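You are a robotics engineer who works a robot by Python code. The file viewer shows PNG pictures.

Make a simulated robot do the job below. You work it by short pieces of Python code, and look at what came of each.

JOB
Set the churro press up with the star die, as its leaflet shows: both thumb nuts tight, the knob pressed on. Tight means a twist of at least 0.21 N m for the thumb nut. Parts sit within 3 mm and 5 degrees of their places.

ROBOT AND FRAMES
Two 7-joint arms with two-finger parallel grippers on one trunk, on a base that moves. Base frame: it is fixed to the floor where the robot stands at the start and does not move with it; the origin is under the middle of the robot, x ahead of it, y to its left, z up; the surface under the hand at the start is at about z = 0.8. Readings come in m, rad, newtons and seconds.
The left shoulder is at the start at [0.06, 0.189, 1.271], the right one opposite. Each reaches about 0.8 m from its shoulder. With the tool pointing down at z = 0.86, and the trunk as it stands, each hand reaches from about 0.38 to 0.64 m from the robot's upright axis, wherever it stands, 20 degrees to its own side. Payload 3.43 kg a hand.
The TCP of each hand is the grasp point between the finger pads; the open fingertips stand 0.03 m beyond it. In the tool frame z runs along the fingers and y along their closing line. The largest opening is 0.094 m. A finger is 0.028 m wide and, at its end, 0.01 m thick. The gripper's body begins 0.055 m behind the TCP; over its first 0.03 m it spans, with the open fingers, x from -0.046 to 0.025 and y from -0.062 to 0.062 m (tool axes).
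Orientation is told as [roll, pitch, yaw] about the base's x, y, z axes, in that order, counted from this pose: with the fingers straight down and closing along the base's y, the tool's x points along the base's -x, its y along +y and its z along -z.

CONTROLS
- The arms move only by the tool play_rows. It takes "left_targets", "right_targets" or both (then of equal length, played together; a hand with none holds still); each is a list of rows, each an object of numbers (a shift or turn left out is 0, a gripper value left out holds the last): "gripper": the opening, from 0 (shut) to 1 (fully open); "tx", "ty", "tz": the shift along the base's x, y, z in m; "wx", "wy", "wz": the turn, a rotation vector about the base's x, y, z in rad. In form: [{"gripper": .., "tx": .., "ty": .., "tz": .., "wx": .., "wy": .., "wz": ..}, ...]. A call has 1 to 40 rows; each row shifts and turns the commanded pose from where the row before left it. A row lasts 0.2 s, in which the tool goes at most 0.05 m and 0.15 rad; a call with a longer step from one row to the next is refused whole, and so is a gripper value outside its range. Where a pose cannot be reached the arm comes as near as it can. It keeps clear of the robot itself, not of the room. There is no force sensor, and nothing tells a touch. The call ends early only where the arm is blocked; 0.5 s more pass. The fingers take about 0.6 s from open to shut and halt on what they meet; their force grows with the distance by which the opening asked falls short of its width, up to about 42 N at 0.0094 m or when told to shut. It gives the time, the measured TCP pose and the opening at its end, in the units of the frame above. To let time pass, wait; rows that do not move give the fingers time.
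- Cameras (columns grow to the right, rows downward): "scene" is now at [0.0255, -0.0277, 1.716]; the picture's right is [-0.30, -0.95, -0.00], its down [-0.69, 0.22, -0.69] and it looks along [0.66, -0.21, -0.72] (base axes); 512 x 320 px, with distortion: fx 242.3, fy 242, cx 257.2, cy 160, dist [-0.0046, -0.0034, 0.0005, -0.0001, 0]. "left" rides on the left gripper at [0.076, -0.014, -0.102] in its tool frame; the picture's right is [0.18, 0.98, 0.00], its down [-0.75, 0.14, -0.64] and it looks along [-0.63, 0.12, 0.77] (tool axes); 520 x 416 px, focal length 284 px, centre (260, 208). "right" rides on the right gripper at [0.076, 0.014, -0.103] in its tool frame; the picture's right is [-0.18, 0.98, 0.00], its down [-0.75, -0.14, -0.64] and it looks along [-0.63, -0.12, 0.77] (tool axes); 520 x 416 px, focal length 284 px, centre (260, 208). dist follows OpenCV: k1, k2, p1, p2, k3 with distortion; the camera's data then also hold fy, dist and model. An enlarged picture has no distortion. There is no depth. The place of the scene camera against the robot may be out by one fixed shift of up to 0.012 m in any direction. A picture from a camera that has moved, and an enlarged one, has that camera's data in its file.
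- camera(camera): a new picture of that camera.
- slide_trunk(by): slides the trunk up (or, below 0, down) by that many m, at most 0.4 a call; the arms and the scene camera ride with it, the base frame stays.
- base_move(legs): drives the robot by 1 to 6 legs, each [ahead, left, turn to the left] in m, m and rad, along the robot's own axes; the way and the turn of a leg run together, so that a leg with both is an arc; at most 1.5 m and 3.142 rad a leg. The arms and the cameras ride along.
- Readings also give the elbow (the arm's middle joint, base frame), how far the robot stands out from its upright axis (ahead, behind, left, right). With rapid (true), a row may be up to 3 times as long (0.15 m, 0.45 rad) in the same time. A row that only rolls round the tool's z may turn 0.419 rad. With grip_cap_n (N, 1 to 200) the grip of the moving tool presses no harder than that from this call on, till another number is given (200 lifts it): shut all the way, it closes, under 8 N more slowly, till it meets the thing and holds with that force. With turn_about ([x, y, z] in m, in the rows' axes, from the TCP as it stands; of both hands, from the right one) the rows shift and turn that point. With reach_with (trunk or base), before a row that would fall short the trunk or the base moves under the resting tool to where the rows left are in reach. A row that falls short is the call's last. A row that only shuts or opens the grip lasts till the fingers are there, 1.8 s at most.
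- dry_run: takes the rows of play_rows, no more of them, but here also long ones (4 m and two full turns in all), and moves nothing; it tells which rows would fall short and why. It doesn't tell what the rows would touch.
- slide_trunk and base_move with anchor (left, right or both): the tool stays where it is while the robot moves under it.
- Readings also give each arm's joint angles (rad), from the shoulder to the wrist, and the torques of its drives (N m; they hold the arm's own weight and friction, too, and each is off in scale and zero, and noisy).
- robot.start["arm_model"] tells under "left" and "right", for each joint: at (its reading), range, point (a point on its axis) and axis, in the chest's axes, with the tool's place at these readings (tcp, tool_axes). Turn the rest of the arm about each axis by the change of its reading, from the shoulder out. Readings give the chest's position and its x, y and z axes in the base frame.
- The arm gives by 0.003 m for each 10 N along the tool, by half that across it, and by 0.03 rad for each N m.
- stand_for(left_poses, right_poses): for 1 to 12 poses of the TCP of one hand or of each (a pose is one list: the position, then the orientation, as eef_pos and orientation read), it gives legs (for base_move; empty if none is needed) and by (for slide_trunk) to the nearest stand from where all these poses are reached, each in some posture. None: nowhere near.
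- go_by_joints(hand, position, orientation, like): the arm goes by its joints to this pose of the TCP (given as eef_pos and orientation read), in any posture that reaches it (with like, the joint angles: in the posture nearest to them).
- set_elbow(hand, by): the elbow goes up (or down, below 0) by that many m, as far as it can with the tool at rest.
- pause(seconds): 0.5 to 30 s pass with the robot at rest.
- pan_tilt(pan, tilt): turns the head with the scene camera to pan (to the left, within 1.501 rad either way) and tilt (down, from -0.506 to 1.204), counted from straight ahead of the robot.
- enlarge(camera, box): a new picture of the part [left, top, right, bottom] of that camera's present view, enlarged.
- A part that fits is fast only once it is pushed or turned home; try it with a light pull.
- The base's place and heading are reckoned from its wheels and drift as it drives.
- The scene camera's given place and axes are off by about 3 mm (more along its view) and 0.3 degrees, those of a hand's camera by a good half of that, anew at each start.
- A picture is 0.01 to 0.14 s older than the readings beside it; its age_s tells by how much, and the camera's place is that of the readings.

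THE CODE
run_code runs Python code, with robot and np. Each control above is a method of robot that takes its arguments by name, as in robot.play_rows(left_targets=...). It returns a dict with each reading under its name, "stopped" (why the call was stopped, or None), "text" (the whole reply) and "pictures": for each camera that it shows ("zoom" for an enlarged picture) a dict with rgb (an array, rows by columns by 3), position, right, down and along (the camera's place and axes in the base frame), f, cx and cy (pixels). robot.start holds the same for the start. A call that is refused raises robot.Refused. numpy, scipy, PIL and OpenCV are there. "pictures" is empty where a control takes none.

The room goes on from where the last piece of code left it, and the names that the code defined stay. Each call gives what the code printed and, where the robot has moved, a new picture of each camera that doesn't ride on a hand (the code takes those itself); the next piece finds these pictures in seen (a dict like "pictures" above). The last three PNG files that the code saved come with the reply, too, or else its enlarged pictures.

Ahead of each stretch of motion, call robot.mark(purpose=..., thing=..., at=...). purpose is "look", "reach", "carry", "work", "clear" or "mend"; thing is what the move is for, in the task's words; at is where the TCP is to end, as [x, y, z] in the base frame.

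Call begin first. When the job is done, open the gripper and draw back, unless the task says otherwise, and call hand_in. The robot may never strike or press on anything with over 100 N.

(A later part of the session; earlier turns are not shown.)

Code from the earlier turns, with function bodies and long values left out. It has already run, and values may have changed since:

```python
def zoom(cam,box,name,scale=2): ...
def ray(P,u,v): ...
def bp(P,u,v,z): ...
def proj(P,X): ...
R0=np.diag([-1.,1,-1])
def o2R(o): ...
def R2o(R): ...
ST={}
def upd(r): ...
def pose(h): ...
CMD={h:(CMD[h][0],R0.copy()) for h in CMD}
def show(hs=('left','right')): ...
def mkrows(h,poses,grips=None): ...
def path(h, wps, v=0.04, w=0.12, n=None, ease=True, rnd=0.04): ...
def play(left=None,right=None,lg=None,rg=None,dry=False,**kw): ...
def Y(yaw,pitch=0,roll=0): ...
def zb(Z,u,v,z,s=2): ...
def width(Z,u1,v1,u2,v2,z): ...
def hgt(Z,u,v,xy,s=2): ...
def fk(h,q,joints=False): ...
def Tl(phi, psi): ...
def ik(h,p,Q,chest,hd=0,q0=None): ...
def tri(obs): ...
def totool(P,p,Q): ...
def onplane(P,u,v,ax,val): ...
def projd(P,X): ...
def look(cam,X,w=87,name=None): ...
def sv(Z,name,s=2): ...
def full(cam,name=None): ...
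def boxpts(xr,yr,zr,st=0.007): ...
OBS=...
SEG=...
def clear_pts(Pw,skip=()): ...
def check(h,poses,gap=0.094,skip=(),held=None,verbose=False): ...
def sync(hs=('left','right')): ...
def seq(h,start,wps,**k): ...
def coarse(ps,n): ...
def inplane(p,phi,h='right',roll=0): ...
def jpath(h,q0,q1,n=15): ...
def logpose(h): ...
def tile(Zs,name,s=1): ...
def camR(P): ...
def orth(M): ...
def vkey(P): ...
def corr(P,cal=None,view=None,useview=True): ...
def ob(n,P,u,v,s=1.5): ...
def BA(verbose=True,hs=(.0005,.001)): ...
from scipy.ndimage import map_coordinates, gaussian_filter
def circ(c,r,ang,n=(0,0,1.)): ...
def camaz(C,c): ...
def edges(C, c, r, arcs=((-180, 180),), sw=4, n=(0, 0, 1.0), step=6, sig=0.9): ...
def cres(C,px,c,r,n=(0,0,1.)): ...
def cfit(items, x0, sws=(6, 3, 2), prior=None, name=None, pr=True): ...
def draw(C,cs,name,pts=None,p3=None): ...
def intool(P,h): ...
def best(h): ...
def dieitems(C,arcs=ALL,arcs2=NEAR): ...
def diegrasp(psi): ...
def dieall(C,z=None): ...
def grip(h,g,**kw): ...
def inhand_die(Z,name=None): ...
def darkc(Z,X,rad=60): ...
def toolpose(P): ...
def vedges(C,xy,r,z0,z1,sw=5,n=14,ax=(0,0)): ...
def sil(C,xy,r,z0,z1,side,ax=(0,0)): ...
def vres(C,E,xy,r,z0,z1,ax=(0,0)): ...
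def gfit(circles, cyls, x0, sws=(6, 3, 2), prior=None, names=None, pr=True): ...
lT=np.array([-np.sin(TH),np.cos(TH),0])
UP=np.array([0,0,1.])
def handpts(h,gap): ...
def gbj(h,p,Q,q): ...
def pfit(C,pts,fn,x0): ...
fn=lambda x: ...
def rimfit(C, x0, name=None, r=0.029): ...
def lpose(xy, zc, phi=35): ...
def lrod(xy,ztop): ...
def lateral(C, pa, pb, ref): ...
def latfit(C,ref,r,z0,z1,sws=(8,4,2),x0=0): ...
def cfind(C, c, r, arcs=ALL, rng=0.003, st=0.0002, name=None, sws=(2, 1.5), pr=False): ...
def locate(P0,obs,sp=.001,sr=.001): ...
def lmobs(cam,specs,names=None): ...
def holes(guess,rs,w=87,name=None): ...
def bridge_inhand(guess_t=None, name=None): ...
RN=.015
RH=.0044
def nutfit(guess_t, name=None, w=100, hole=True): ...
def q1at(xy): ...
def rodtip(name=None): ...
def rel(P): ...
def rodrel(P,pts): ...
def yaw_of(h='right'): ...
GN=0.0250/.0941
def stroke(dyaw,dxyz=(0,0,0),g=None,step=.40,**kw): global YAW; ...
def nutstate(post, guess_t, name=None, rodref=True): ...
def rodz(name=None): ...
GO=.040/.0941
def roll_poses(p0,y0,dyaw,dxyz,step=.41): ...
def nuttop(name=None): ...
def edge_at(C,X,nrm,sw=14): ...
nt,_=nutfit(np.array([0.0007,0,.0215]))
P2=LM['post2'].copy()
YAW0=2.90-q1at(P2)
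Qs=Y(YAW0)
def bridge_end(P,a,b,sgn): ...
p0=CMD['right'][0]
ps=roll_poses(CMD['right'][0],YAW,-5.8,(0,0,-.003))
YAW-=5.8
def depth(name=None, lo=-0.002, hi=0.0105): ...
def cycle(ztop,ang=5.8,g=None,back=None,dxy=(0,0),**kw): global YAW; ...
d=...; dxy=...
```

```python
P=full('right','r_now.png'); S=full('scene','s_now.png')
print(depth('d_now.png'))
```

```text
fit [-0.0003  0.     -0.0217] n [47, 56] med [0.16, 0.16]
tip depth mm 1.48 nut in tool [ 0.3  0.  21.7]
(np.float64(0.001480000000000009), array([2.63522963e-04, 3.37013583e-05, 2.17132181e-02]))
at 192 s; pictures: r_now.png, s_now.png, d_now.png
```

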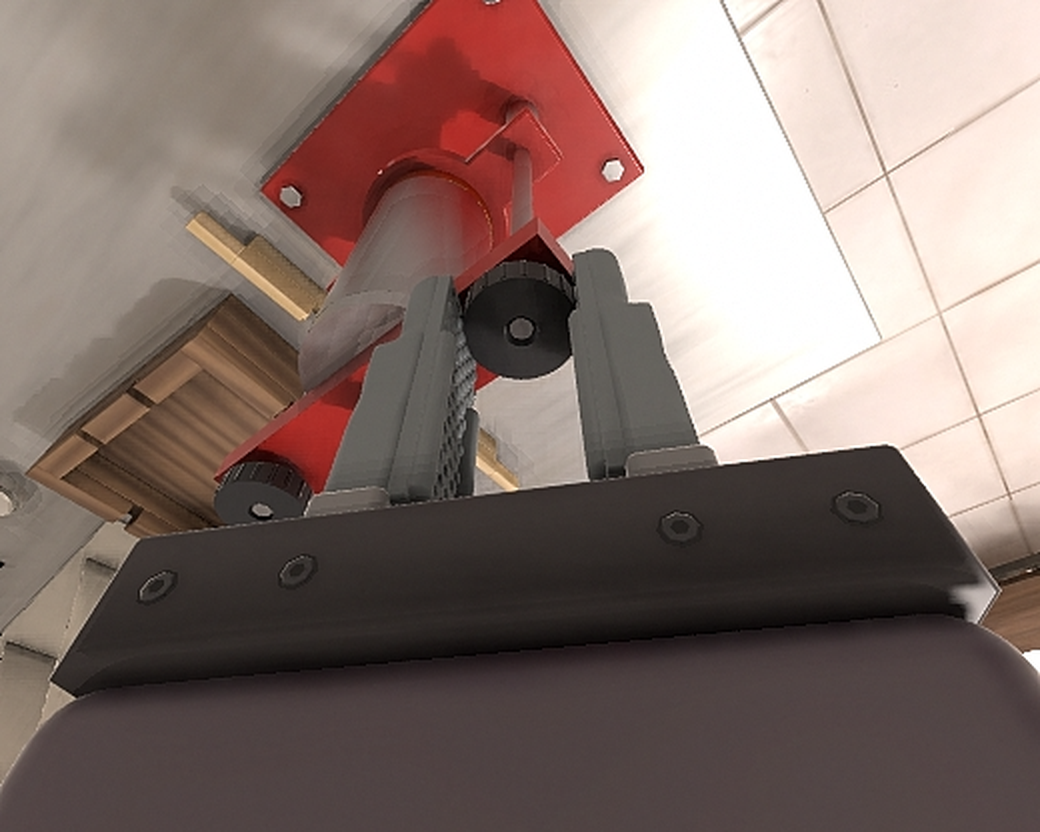

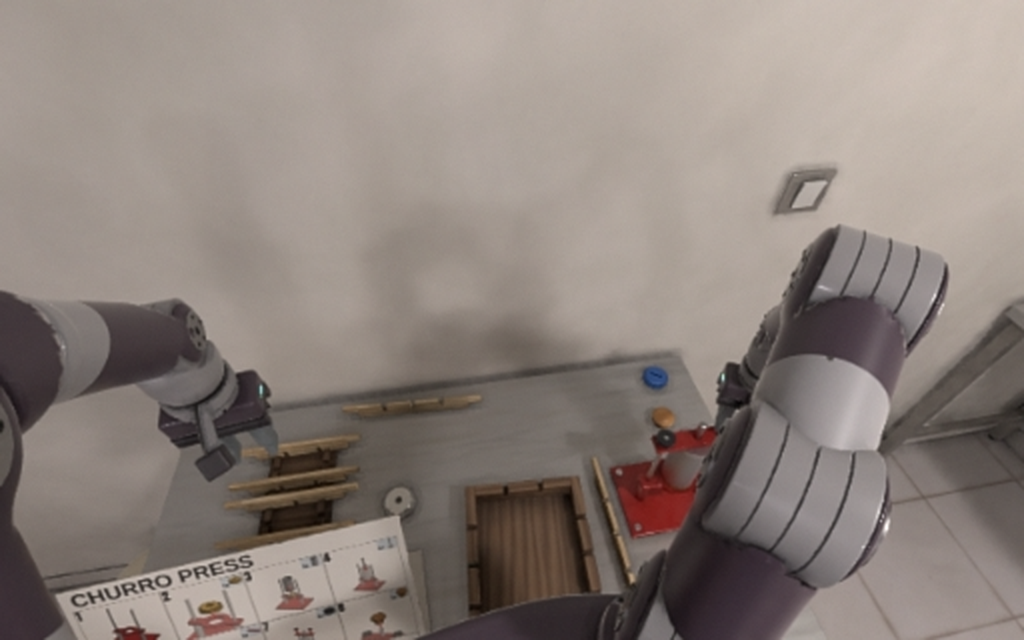

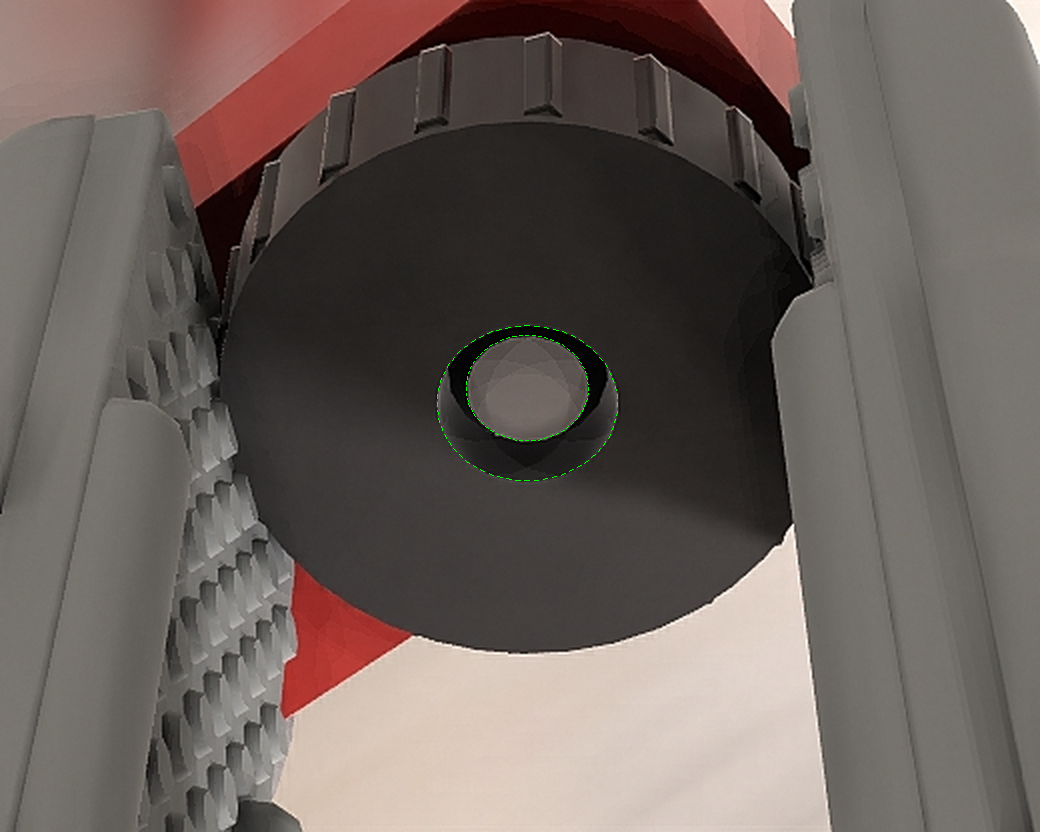

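```python
robot.mark(purpose='work',thing='thumb nut',at=[0.5835,-0.5836,1.058])
cycle(1.0356+d,ang=2.9)
d,n=depth('d1.png'); P=full('right','r1.png'); show(['right'])
```

```text
t 199.1 gap 0.0287 q7 -0.005 tq [0.37, -12.6, -10.15, -5.3, 0.0, -0.29, 0.2] None
fit [-0.0003  0.0001 -0.0213] n [45, 49] med [0.23, 0.13]
tip depth mm 0.98 nut in tool [ 0.3  0.1 21.3]
right [ 0.584  -0.5843  1.0582] [ 0.001  0.002 -0.863] gap 0.0287 q [0.867, 0.445, 0.557, 1.578, 0.0, 0.565, -0.005] tq [0.37, -12.6, -10.15, -5.3, 0.0, -0.29, 0.2]
t 199.1 base [0.2712, -0.0945, 0.0] trunk [-0.848, 0.142] stopped None
at 199 s; pictures: scene, d1.png, r1.png
```

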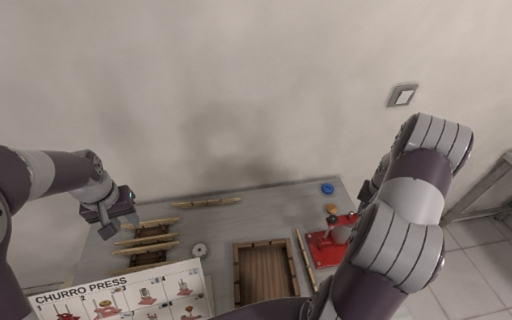

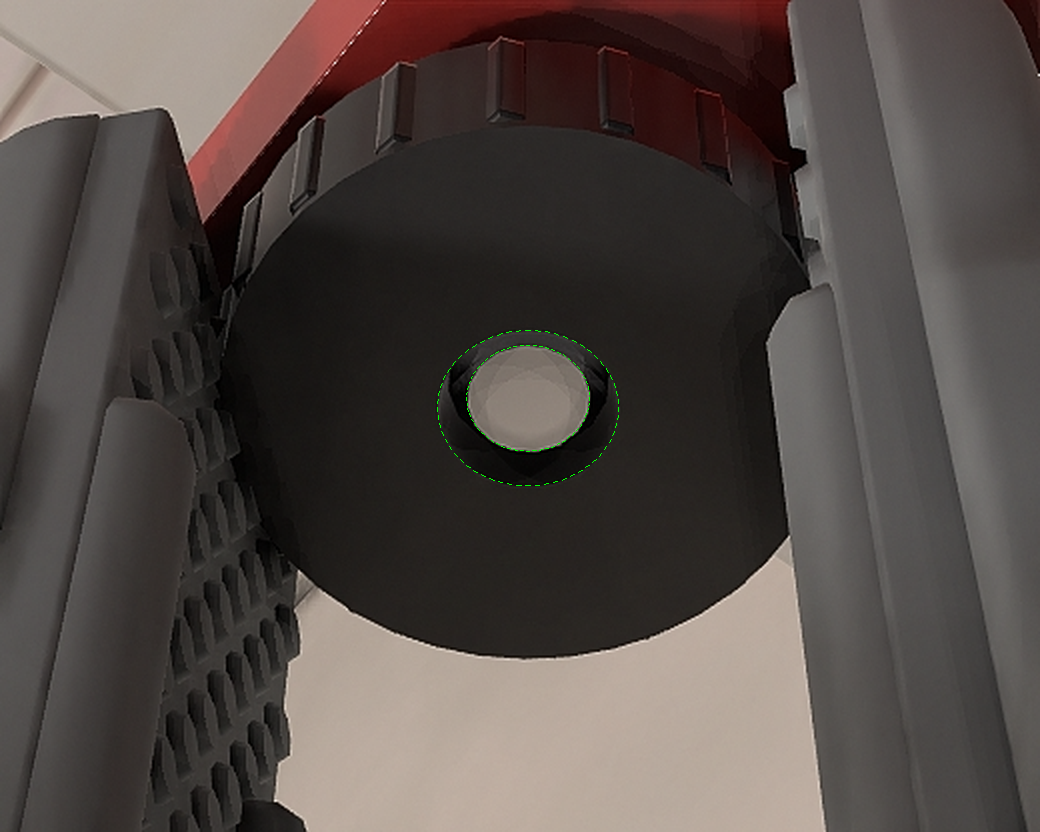

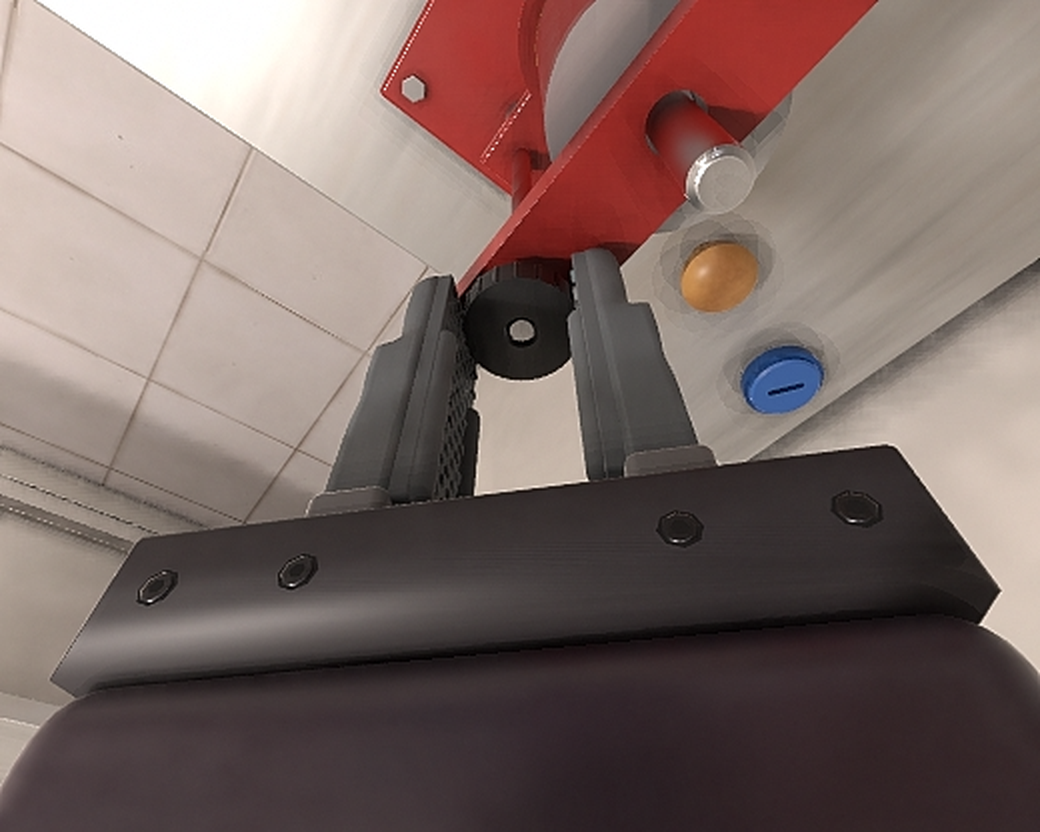

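```python
def ribs():
    n,P=nutfit(np.array([0.0005,0,.0215])); T=intool(P,'right'); W=dict(T)
    for k in('position','right','down','along'): W[k]=R0@T[k]
    g=gaussian_filter(W['rgb'].astype(float),(.9,.9,0)).mean(2); c=R0@n
    a0=camaz(W,c); a=np.radians(np.arange(-45,45,.25))+a0; pr=0
    for dz in(.002,.003,.004,.005):
        p=proj(W,circ(c-dz*UP,RN+.0003,a)); v=map_coordinates(g,[p[:,1]-.5,p[:,0]-.5],order=1); pr=pr+np.abs(np.gradient(v))
    z=np.sum((pr-pr.mean())*np.exp(1j*18*a)*np.hanning(len(a))); return np.degrees(np.angle(z))/18
print('rib',ribs())
for i in range(3):
    r=robot.camera(camera='right'); print(r.get('right_joint torques'))
stroke(-0.3,(0,0,-0.00005))
show(['right']); print('rib',ribs()); d,n=depth('d2.png')
```

```text
fit [-0.0003  0.0001 -0.0212] n [43, 49] med [0.19, 0.12]
rib -5.157134890186018
None
None
None
right [ 0.5849 -0.5849  1.0592] [ 0.005  0.004 -1.165] gap 0.029 q [0.873, 0.445, 0.557, 1.576, 0.014, 0.564, 0.281] tq [1.43, -12.64, -9.96, -4.96, -0.19, -0.22, 0.27]
t 199.7 base [0.2712, -0.0945, 0.0] trunk [-0.848, 0.142] stopped None
fit [-0.0014  0.     -0.0214] n [45, 50] med [0.27, 0.09]
rib -0.4326484181394299
fit [-0.0014  0.     -0.0213] n [46, 50] med [0.24, 0.09]
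tip depth mm 0.96 nut in tool [ 1.4  0.  21.3]
at 200 s; pictures: scene, d2.png
```

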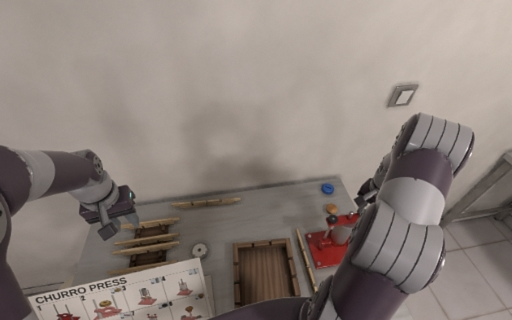

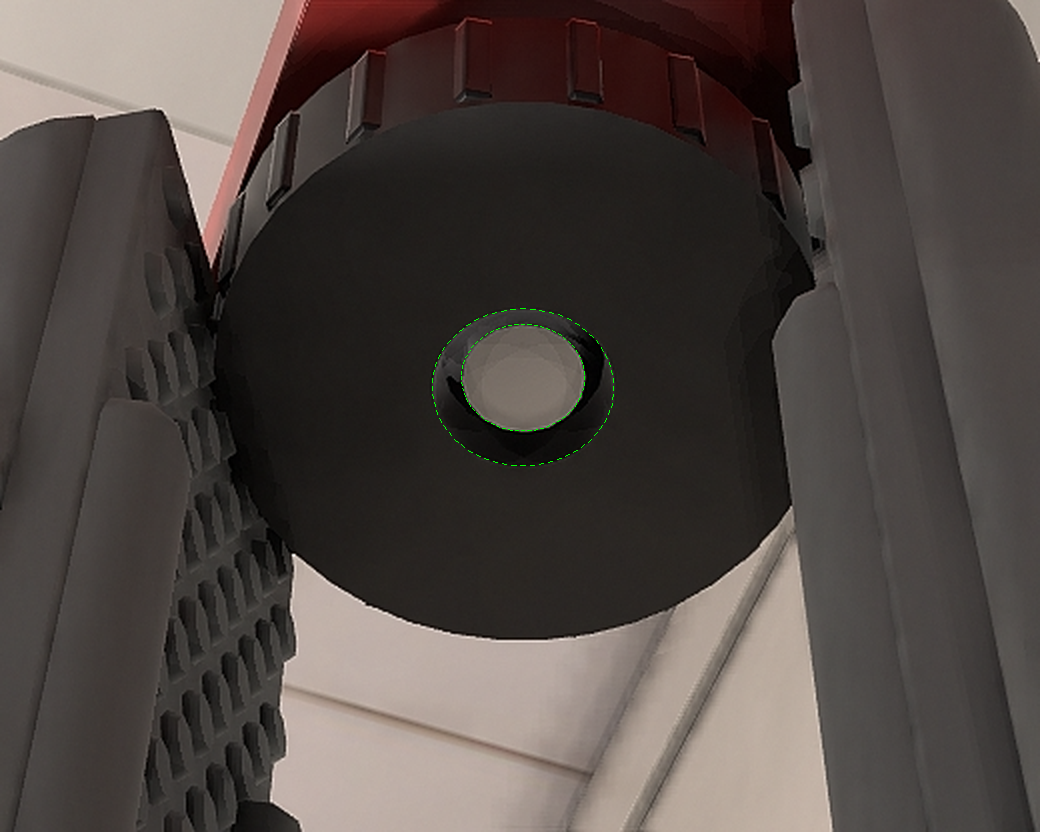

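```python
p0=CMD['right'][0]
play(right=[(p0,Y(YAW)),(p0,Y(YAW-.15)),(p0,Y(YAW-.3))],rg=[0,None,None]); YAW-=.3
show(['right']); print('rib',ribs()); d,n=depth('d3.png'); P=full('right','r3.png')
```

```text
right [ 0.5847 -0.5848  1.0591] [ 5.000e-03 -1.000e-03 -1.461e+00] gap 0.0288 q [0.869, 0.442, 0.559, 1.58, 0.007, 0.555, 0.585] tq [0.5, -12.33, -9.44, -4.96, -0.21, -0.06, 0.29]
t 200.9 base [0.2711, -0.0945, 0.0] trunk [-0.848, 0.142] stopped None
fit [-0.0013  0.0001 -0.0216] n [48, 54] med [0.27, 0.08]
rib -0.5220308517359498
fit [-0.0013  0.0001 -0.0216] n [48, 54] med [0.25, 0.07]
tip depth mm 0.94 nut in tool [ 1.3  0.1 21.6]
at 201 s; pictures: scene, d3.png, r3.png
```

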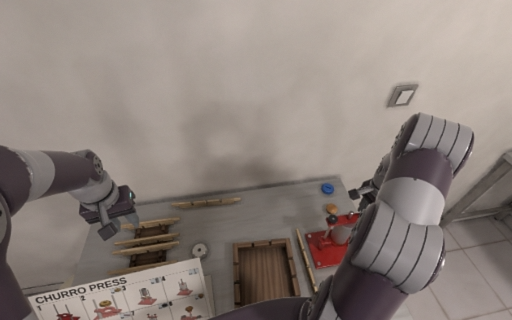

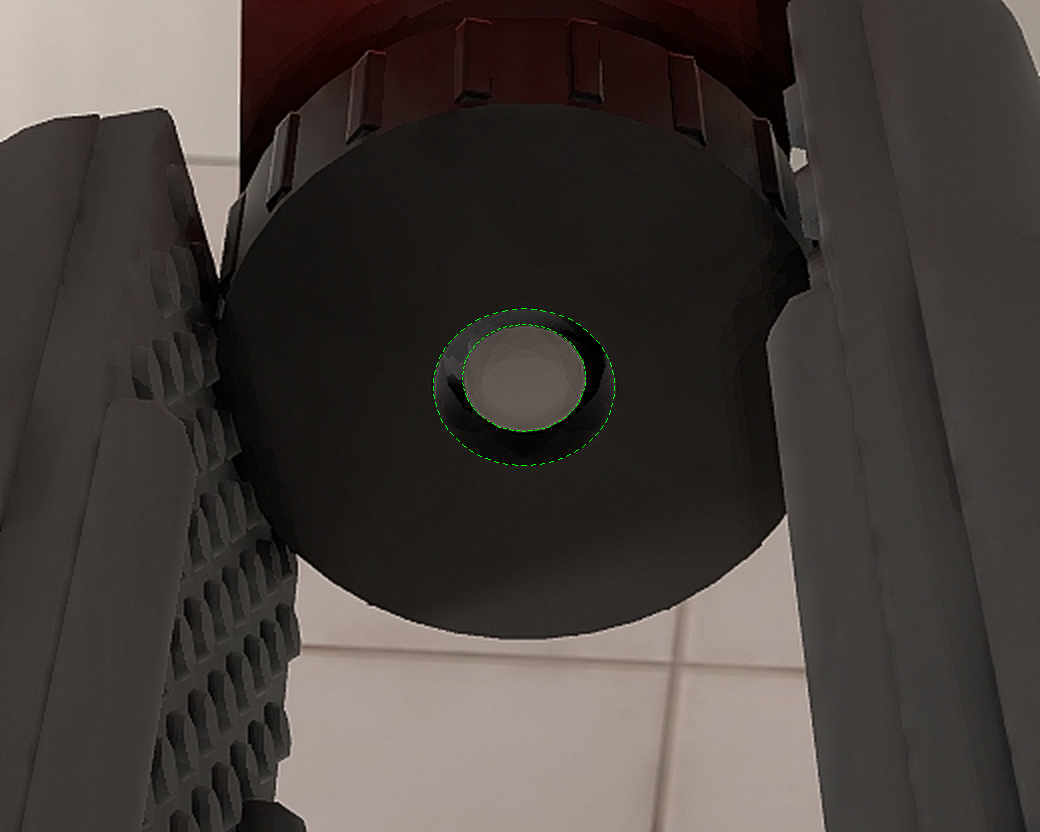

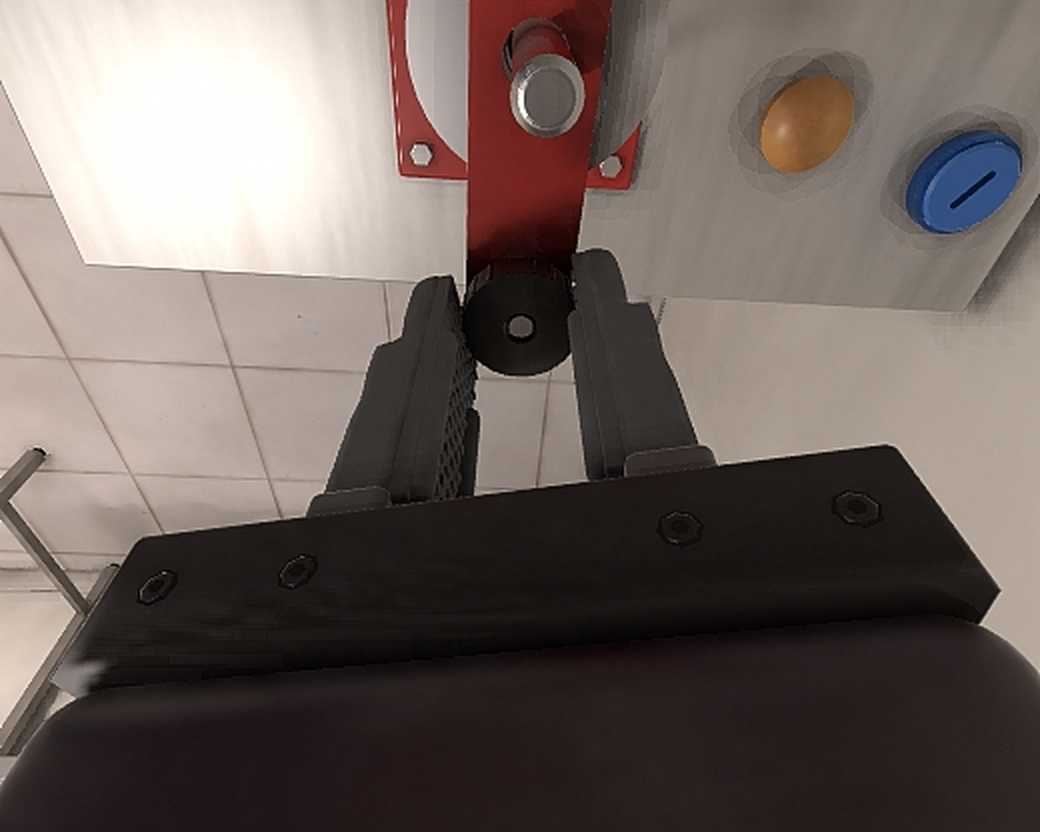

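```python
stroke(-0.5,(0,0,-0.00008),step=.25)
show(['right']); print('rib',ribs()); d,n=depth('d4.png'); P=full('right','r4.png')
```

```text
right [ 0.5846 -0.5848  1.0591] [ 0.006  0.    -1.964] gap 0.0288 q [0.867, 0.442, 0.559, 1.581, 0.002, 0.555, 1.093] tq [0.39, -13.49, -9.77, -4.89, 0.12, -0.36, 0.33]
t 201.7 base [0.2711, -0.0945, 0.0] trunk [-0.848, 0.142] stopped None
fit [-0.0012  0.     -0.0216] n [46, 55] med [0.16, 0.07]
rib 0.19146595503223512
fit [-0.0013  0.     -0.0216] n [46, 54] med [0.2, 0.09]
tip depth mm 0.86 nut in tool [ 1.3  0.  21.6]
at 202 s; pictures: scene, d4.png, r4.png
```

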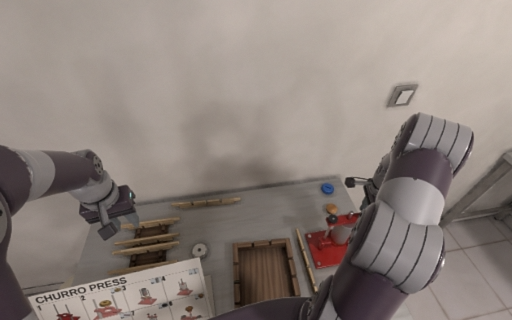

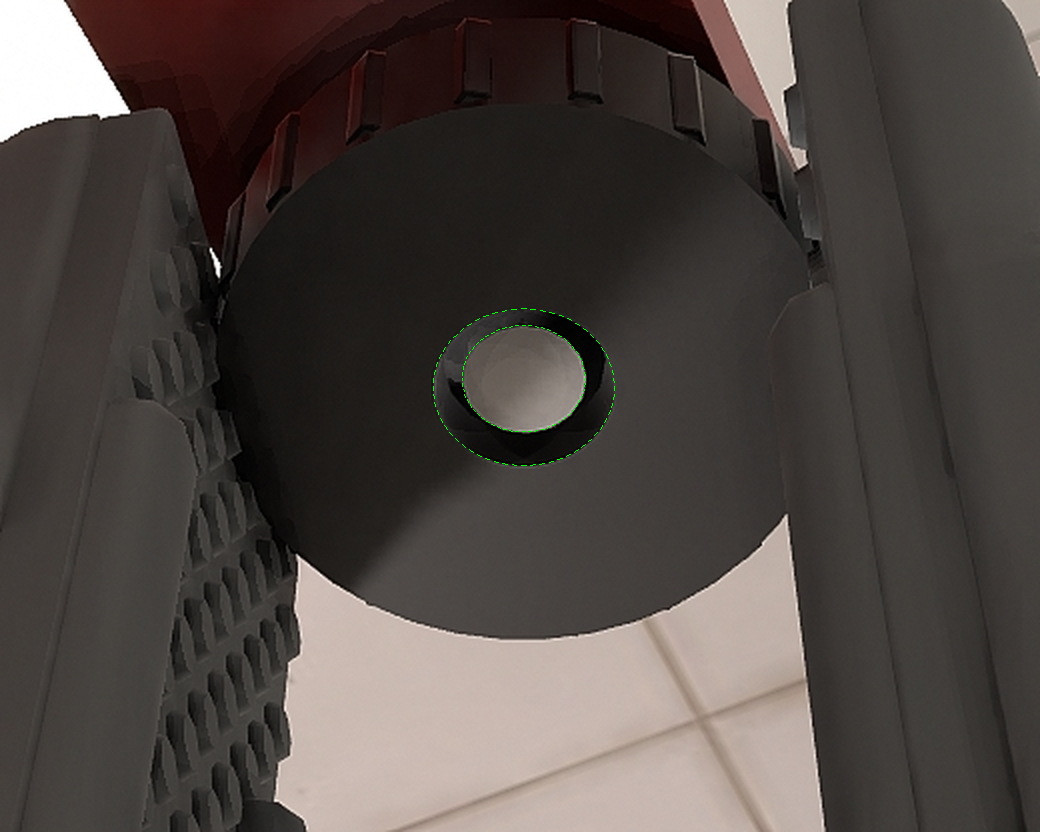

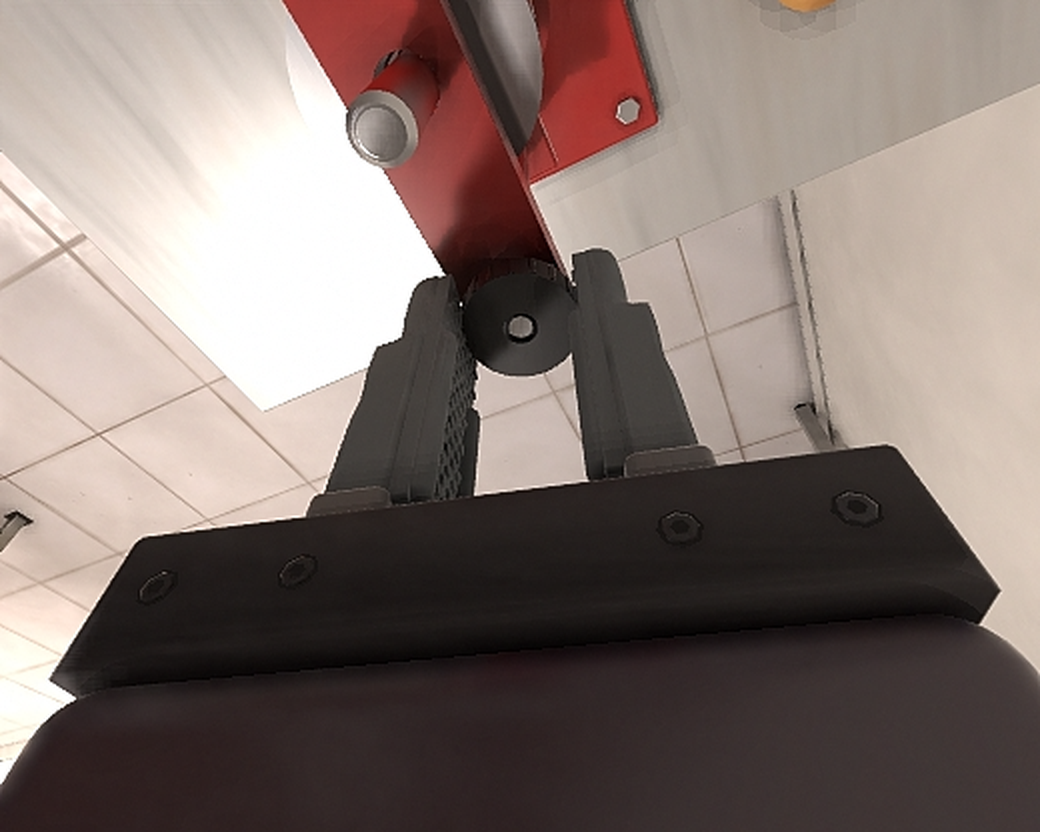

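```python
stroke(-0.6,(0,0,-0.0001),step=.25)
show(['right']); print('rib',ribs()); d,n=depth('d5.png'); P=full('right','r5.png')
```

```text
right [ 0.5845 -0.5848  1.0591] [-0.003  0.    -2.562] gap 0.0268 q [0.867, 0.447, 0.557, 1.576, -0.002, 0.565, 1.696] tq [0.82, -12.95, -9.87, -5.0, 0.0, -0.26, 0.38]
t 203.2 base [0.2712, -0.0945, 0.0] trunk [-0.848, 0.142] stopped None
fit [-0.0013  0.     -0.0217] n [44, 60] med [0.14, 0.09]
rib 6.614064778739128
fit [-0.0013  0.     -0.0217] n [44, 60] med [0.14, 0.09]
tip depth mm 0.82 nut in tool [ 1.3  0.  21.7]
at 203 s; pictures: scene, d5.png, r5.png
```

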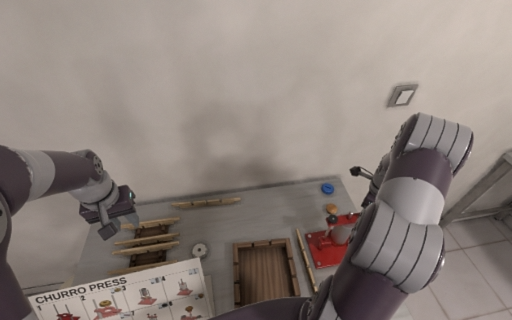

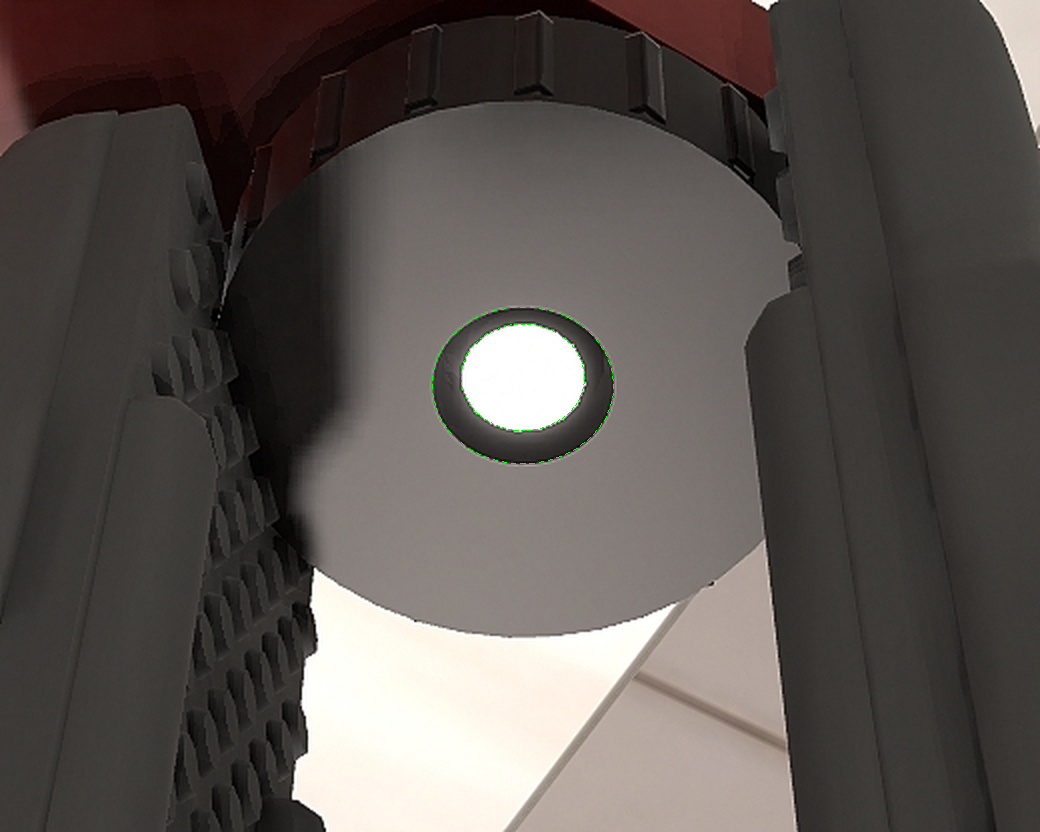

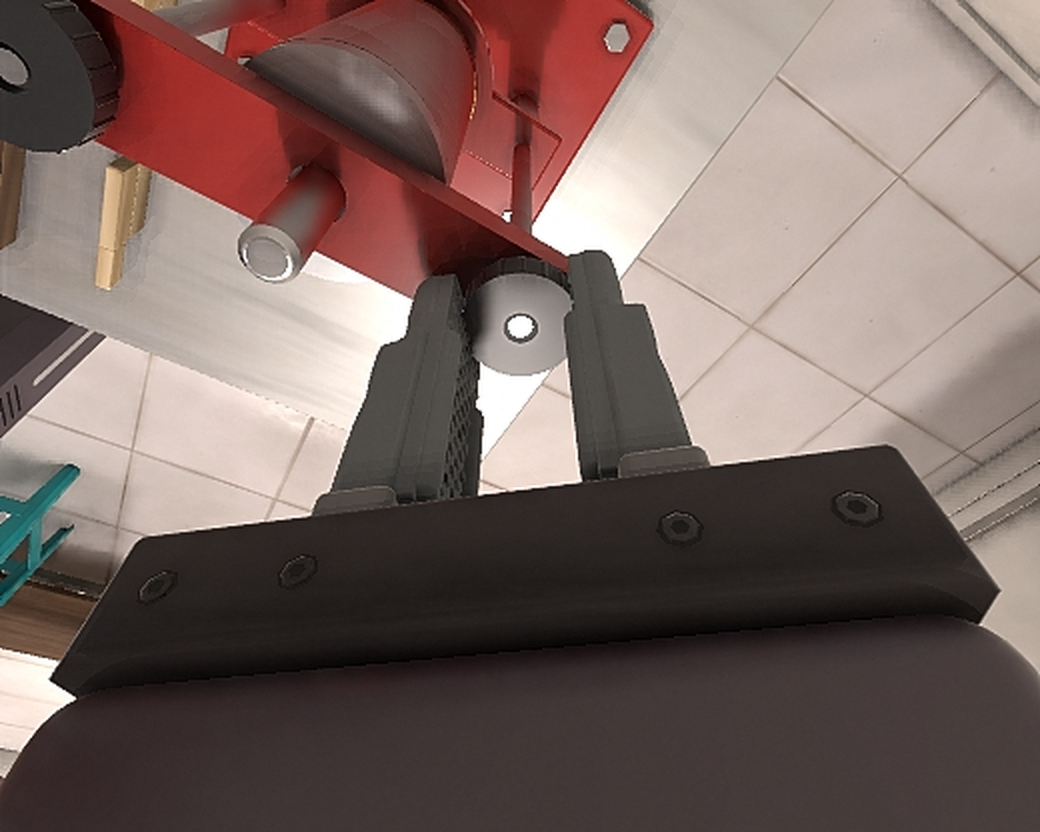

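```python
p0=CMD['right'][0].copy(); pe=np.array([0.5993,-0.4736,1.058]); y0=YAW; y1=YAW+1.75
u=(pe-p0); u[2]=0; u/=np.linalg.norm(u)
def arch(p0,pe,h,n):
    # smooth arch: up, across, down
    from scipy.interpolate import CubicSpline
    W=np.array([p0,p0+[0,0,.018],p0+u*.004+[0,0,h-.008],p0+u*.02+[0,0,h+.002],(p0+pe)/2+[0,0,h+.005],pe-u*.02+[0,0,h+.002],pe-u*.004+[0,0,h-.008],pe+[0,0,.018],pe])
    s=np.r_[0,np.cumsum(np.linalg.norm(np.diff(W,axis=0),axis=1))]; cs=CubicSpline(s/s[-1],W)
    t=np.linspace(0,1,n+1)[1:]; f=t-np.sin(2*np.pi*t)/(2*np.pi)*.55
    return cs(f),t
pp,t=arch(p0,pe,.044,12)
ps=[(p0,Y(y0))]+[(p,Y(y0+(y1-y0)*f)) for p,f in zip(pp,t)]
print(np.round(pp,3)); print(OBS.keys() if hasattr(OBS,'keys') else OBS, SEG.keys() if hasattr(SEG,'keys') else SEG)
check('right',ps,gap=.04,skip=('bridge','barrel','nutA'))
play(right=ps,rg=[GO]+[None]*12,dry=True)
```

```text
[[ 0.585 -0.586  1.065]
 [ 0.585 -0.586  1.074]
 [ 0.585 -0.585  1.088]
 [ 0.587 -0.574  1.101]
 [ 0.589 -0.553  1.106]
 [ 0.592 -0.53   1.107]
 [ 0.595 -0.507  1.107]
 [ 0.598 -0.486  1.101]
 [ 0.599 -0.475  1.088]
 [ 0.599 -0.474  1.075]
 [ 0.599 -0.474  1.065]
 [ 0.599 -0.474  1.058]]
dict_keys(['post1', 'post2', 'knob', 'blue', 'barrel', 'rod', 'nutA']) dict_keys(['slat', 'trayB', 'trayR', 'yoke', 'leaf', 'slatB', 'bridge'])
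{'finger': (0.014, 'post2', 1), 'carr': (0.036, 'rod', 12), 'body': (0.054, 'rod', 0), 'wrist': (0.099, 'rod', 12), 'cam': (0.097, 'rod', 0), 'fore': (0.173, 'rod', 0)} q end [0.61 0.27 0.66 1.8  0.   0.41 0.21]
every row is in reach
at 203 s; pictures: scene
```

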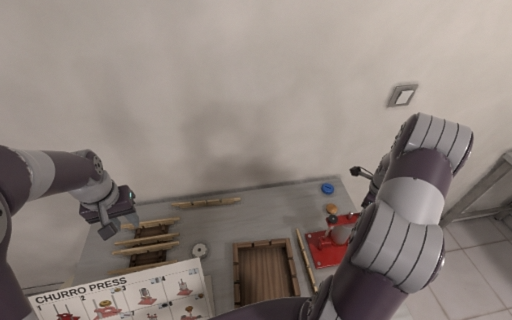

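```python
robot.mark(purpose='reach',thing='thumb nut',at=pe.tolist())
play(right=ps,rg=[GO]+[None]*12); YAW=y1; YAW0=2.2806
show(['right']); print('rib',ribs()); d,n=depth('d6.png'); P=full('right','r6.png')
```

```text
right [ 0.5976 -0.4719  1.0591] [ 0.    -0.002 -0.815] gap 0.0399 q [0.611, 0.253, 0.658, 1.815, -0.002, 0.412, 0.204] tq [-0.17, -9.92, -8.53, -4.01, -0.01, 0.01, 0.02]
t 206.4 base [0.2711, -0.0945, 0.0] trunk [-0.848, 0.142] stopped None
fit [ 0.0008  0.0003 -0.0222] n [55, 53] med [0.2, 0.11]
rib -3.661702871080381
fit [ 0.0007  0.0003 -0.0222] n [55, 52] med [0.2, 0.1]
tip depth mm 0.96 nut in tool [-0.7  0.3 22.2]
at 206 s; pictures: scene, d6.png, r6.png
```

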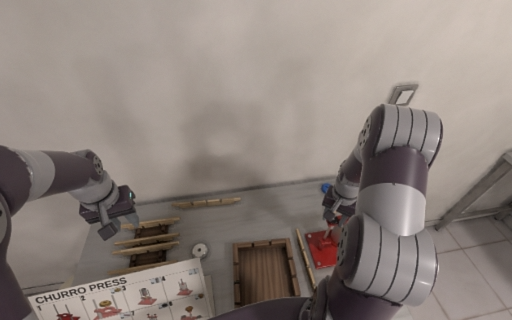

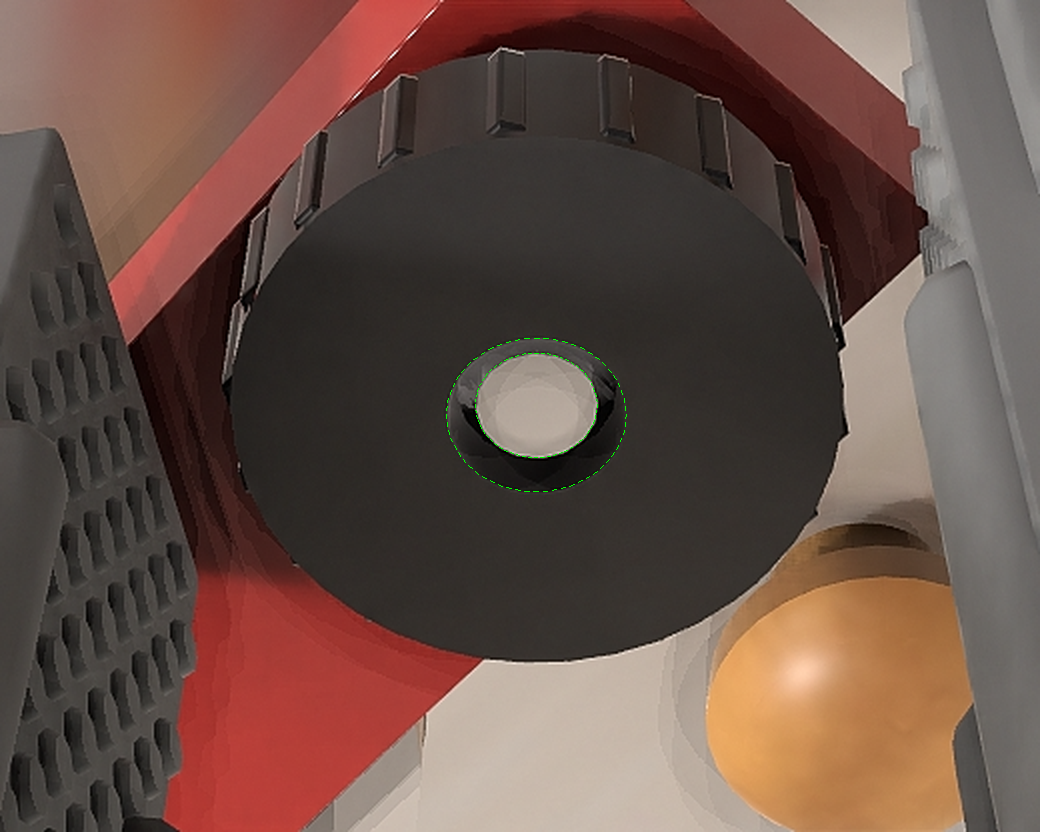

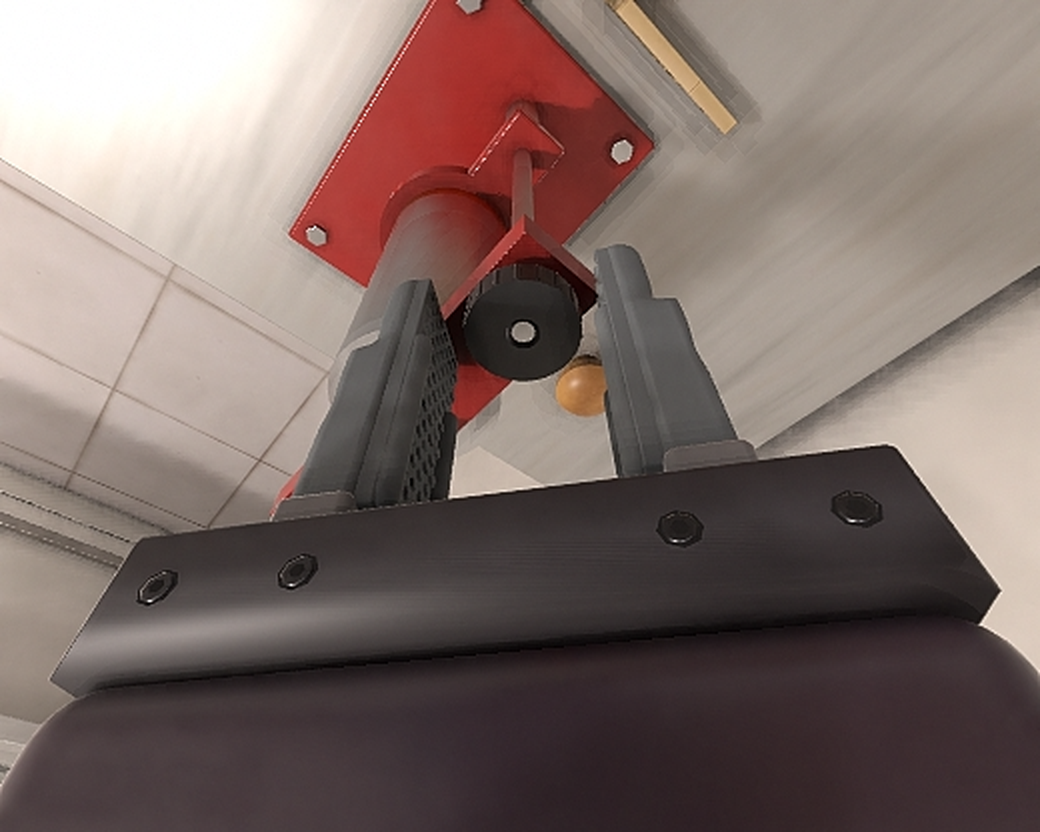

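```python
robot.mark(purpose='work',thing='thumb nut',at=pe.tolist())
p0=CMD['right'][0]+Y(YAW)@np.array([-.001,.0003,.0005])
play(right=[(p0,Y(YAW)),(p0,Y(YAW)),(p0,Y(YAW-.15)),(p0,Y(YAW-.3))],rg=[0.1,0,None,None]); YAW-=.3
show(['right']); print('rib',ribs()); d,n=depth('d7.png'); P=full('right','r7.png')
```

```text
right [ 0.6009 -0.4731  1.0583] [-0.003  0.002 -1.109] gap 0.0269 q [0.609, 0.262, 0.653, 1.805, -0.007, 0.424, 0.508] tq [-0.81, -10.46, -7.65, -2.48, 0.3, 0.37, 0.19]
t 207.6 base [0.2711, -0.0945, 0.0] trunk [-0.848, 0.142] stopped None
fit [-0.0013  0.     -0.022 ] n [42, 55] med [0.14, 0.1]
rib 9.936749723865896
fit [-0.0013  0.     -0.022 ] n [43, 55] med [0.13, 0.1]
tip depth mm 0.98 nut in tool [ 1.3  0.  22. ]
at 208 s; pictures: scene, d7.png, r7.png
```

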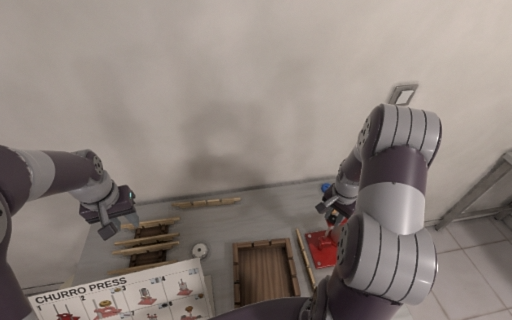

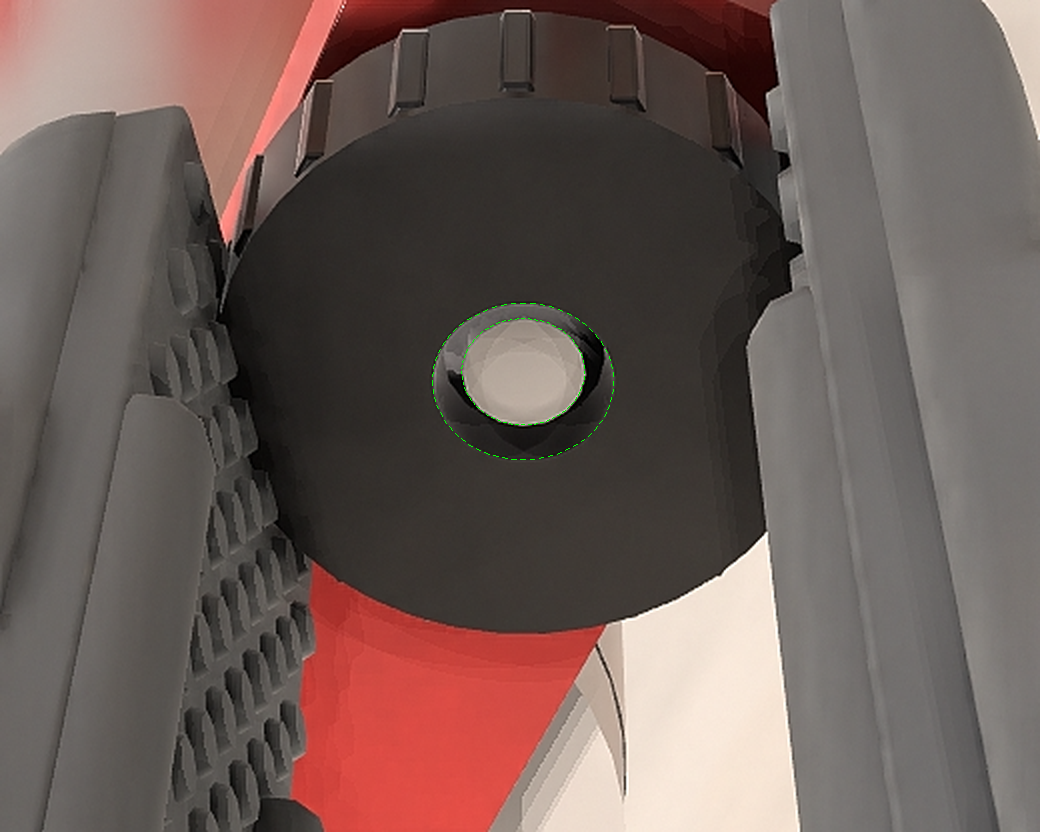

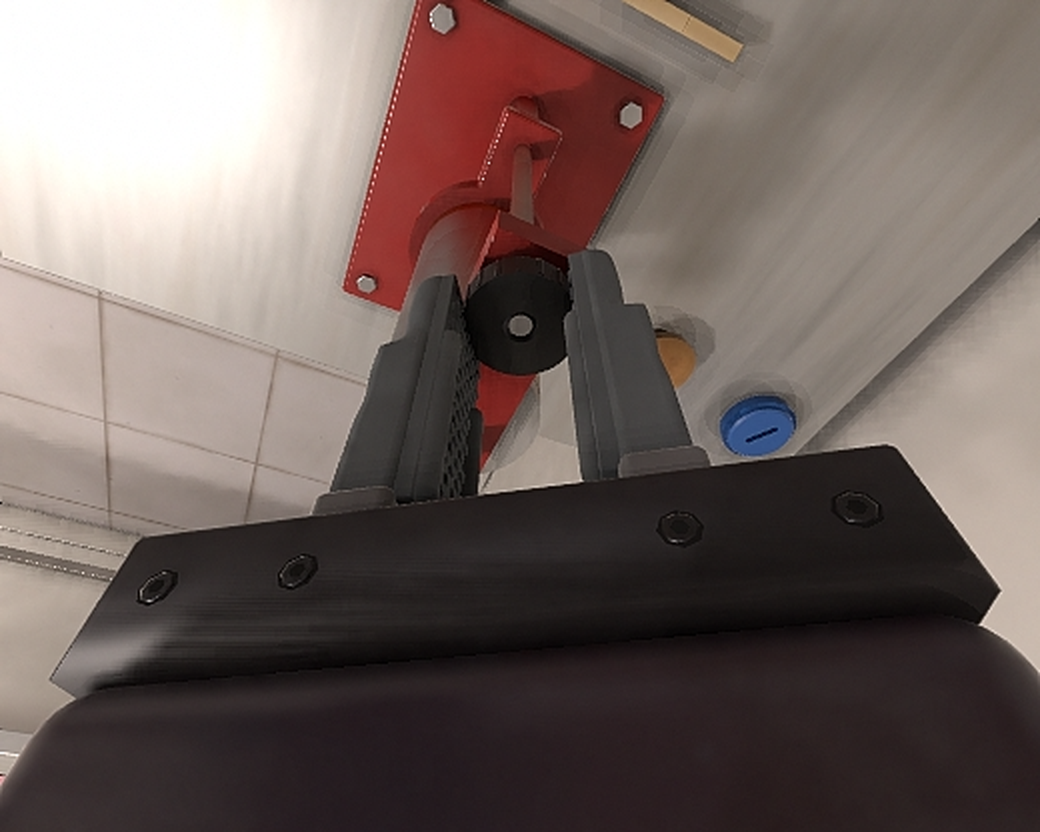

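```python
stroke(-0.8,(0,0,-0.00012),step=.25)
show(['right']); print('rib',ribs()); d,n=depth('d8.png'); P=full('right','r8.png')
```

```text
right [ 0.6006 -0.4729  1.0581] [-4.000e-03 -1.000e-03 -1.909e+00] gap 0.0267 q [0.609, 0.262, 0.654, 1.805, -0.007, 0.419, 1.306] tq [-0.63, -9.48, -7.67, -3.0, 0.55, -0.03, 0.34]
t 208.9 base [0.2711, -0.0945, 0.0] trunk [-0.848, 0.142] stopped None
fit [-0.001   0.     -0.0222] n [43, 53] med [0.19, 0.07]
rib -8.628223049858743
fit [-0.001   0.     -0.0222] n [42, 53] med [0.19, 0.08]
tip depth mm 0.88 nut in tool [ 1.   0.  22.2]
at 209 s; pictures: scene, d8.png, r8.png
```

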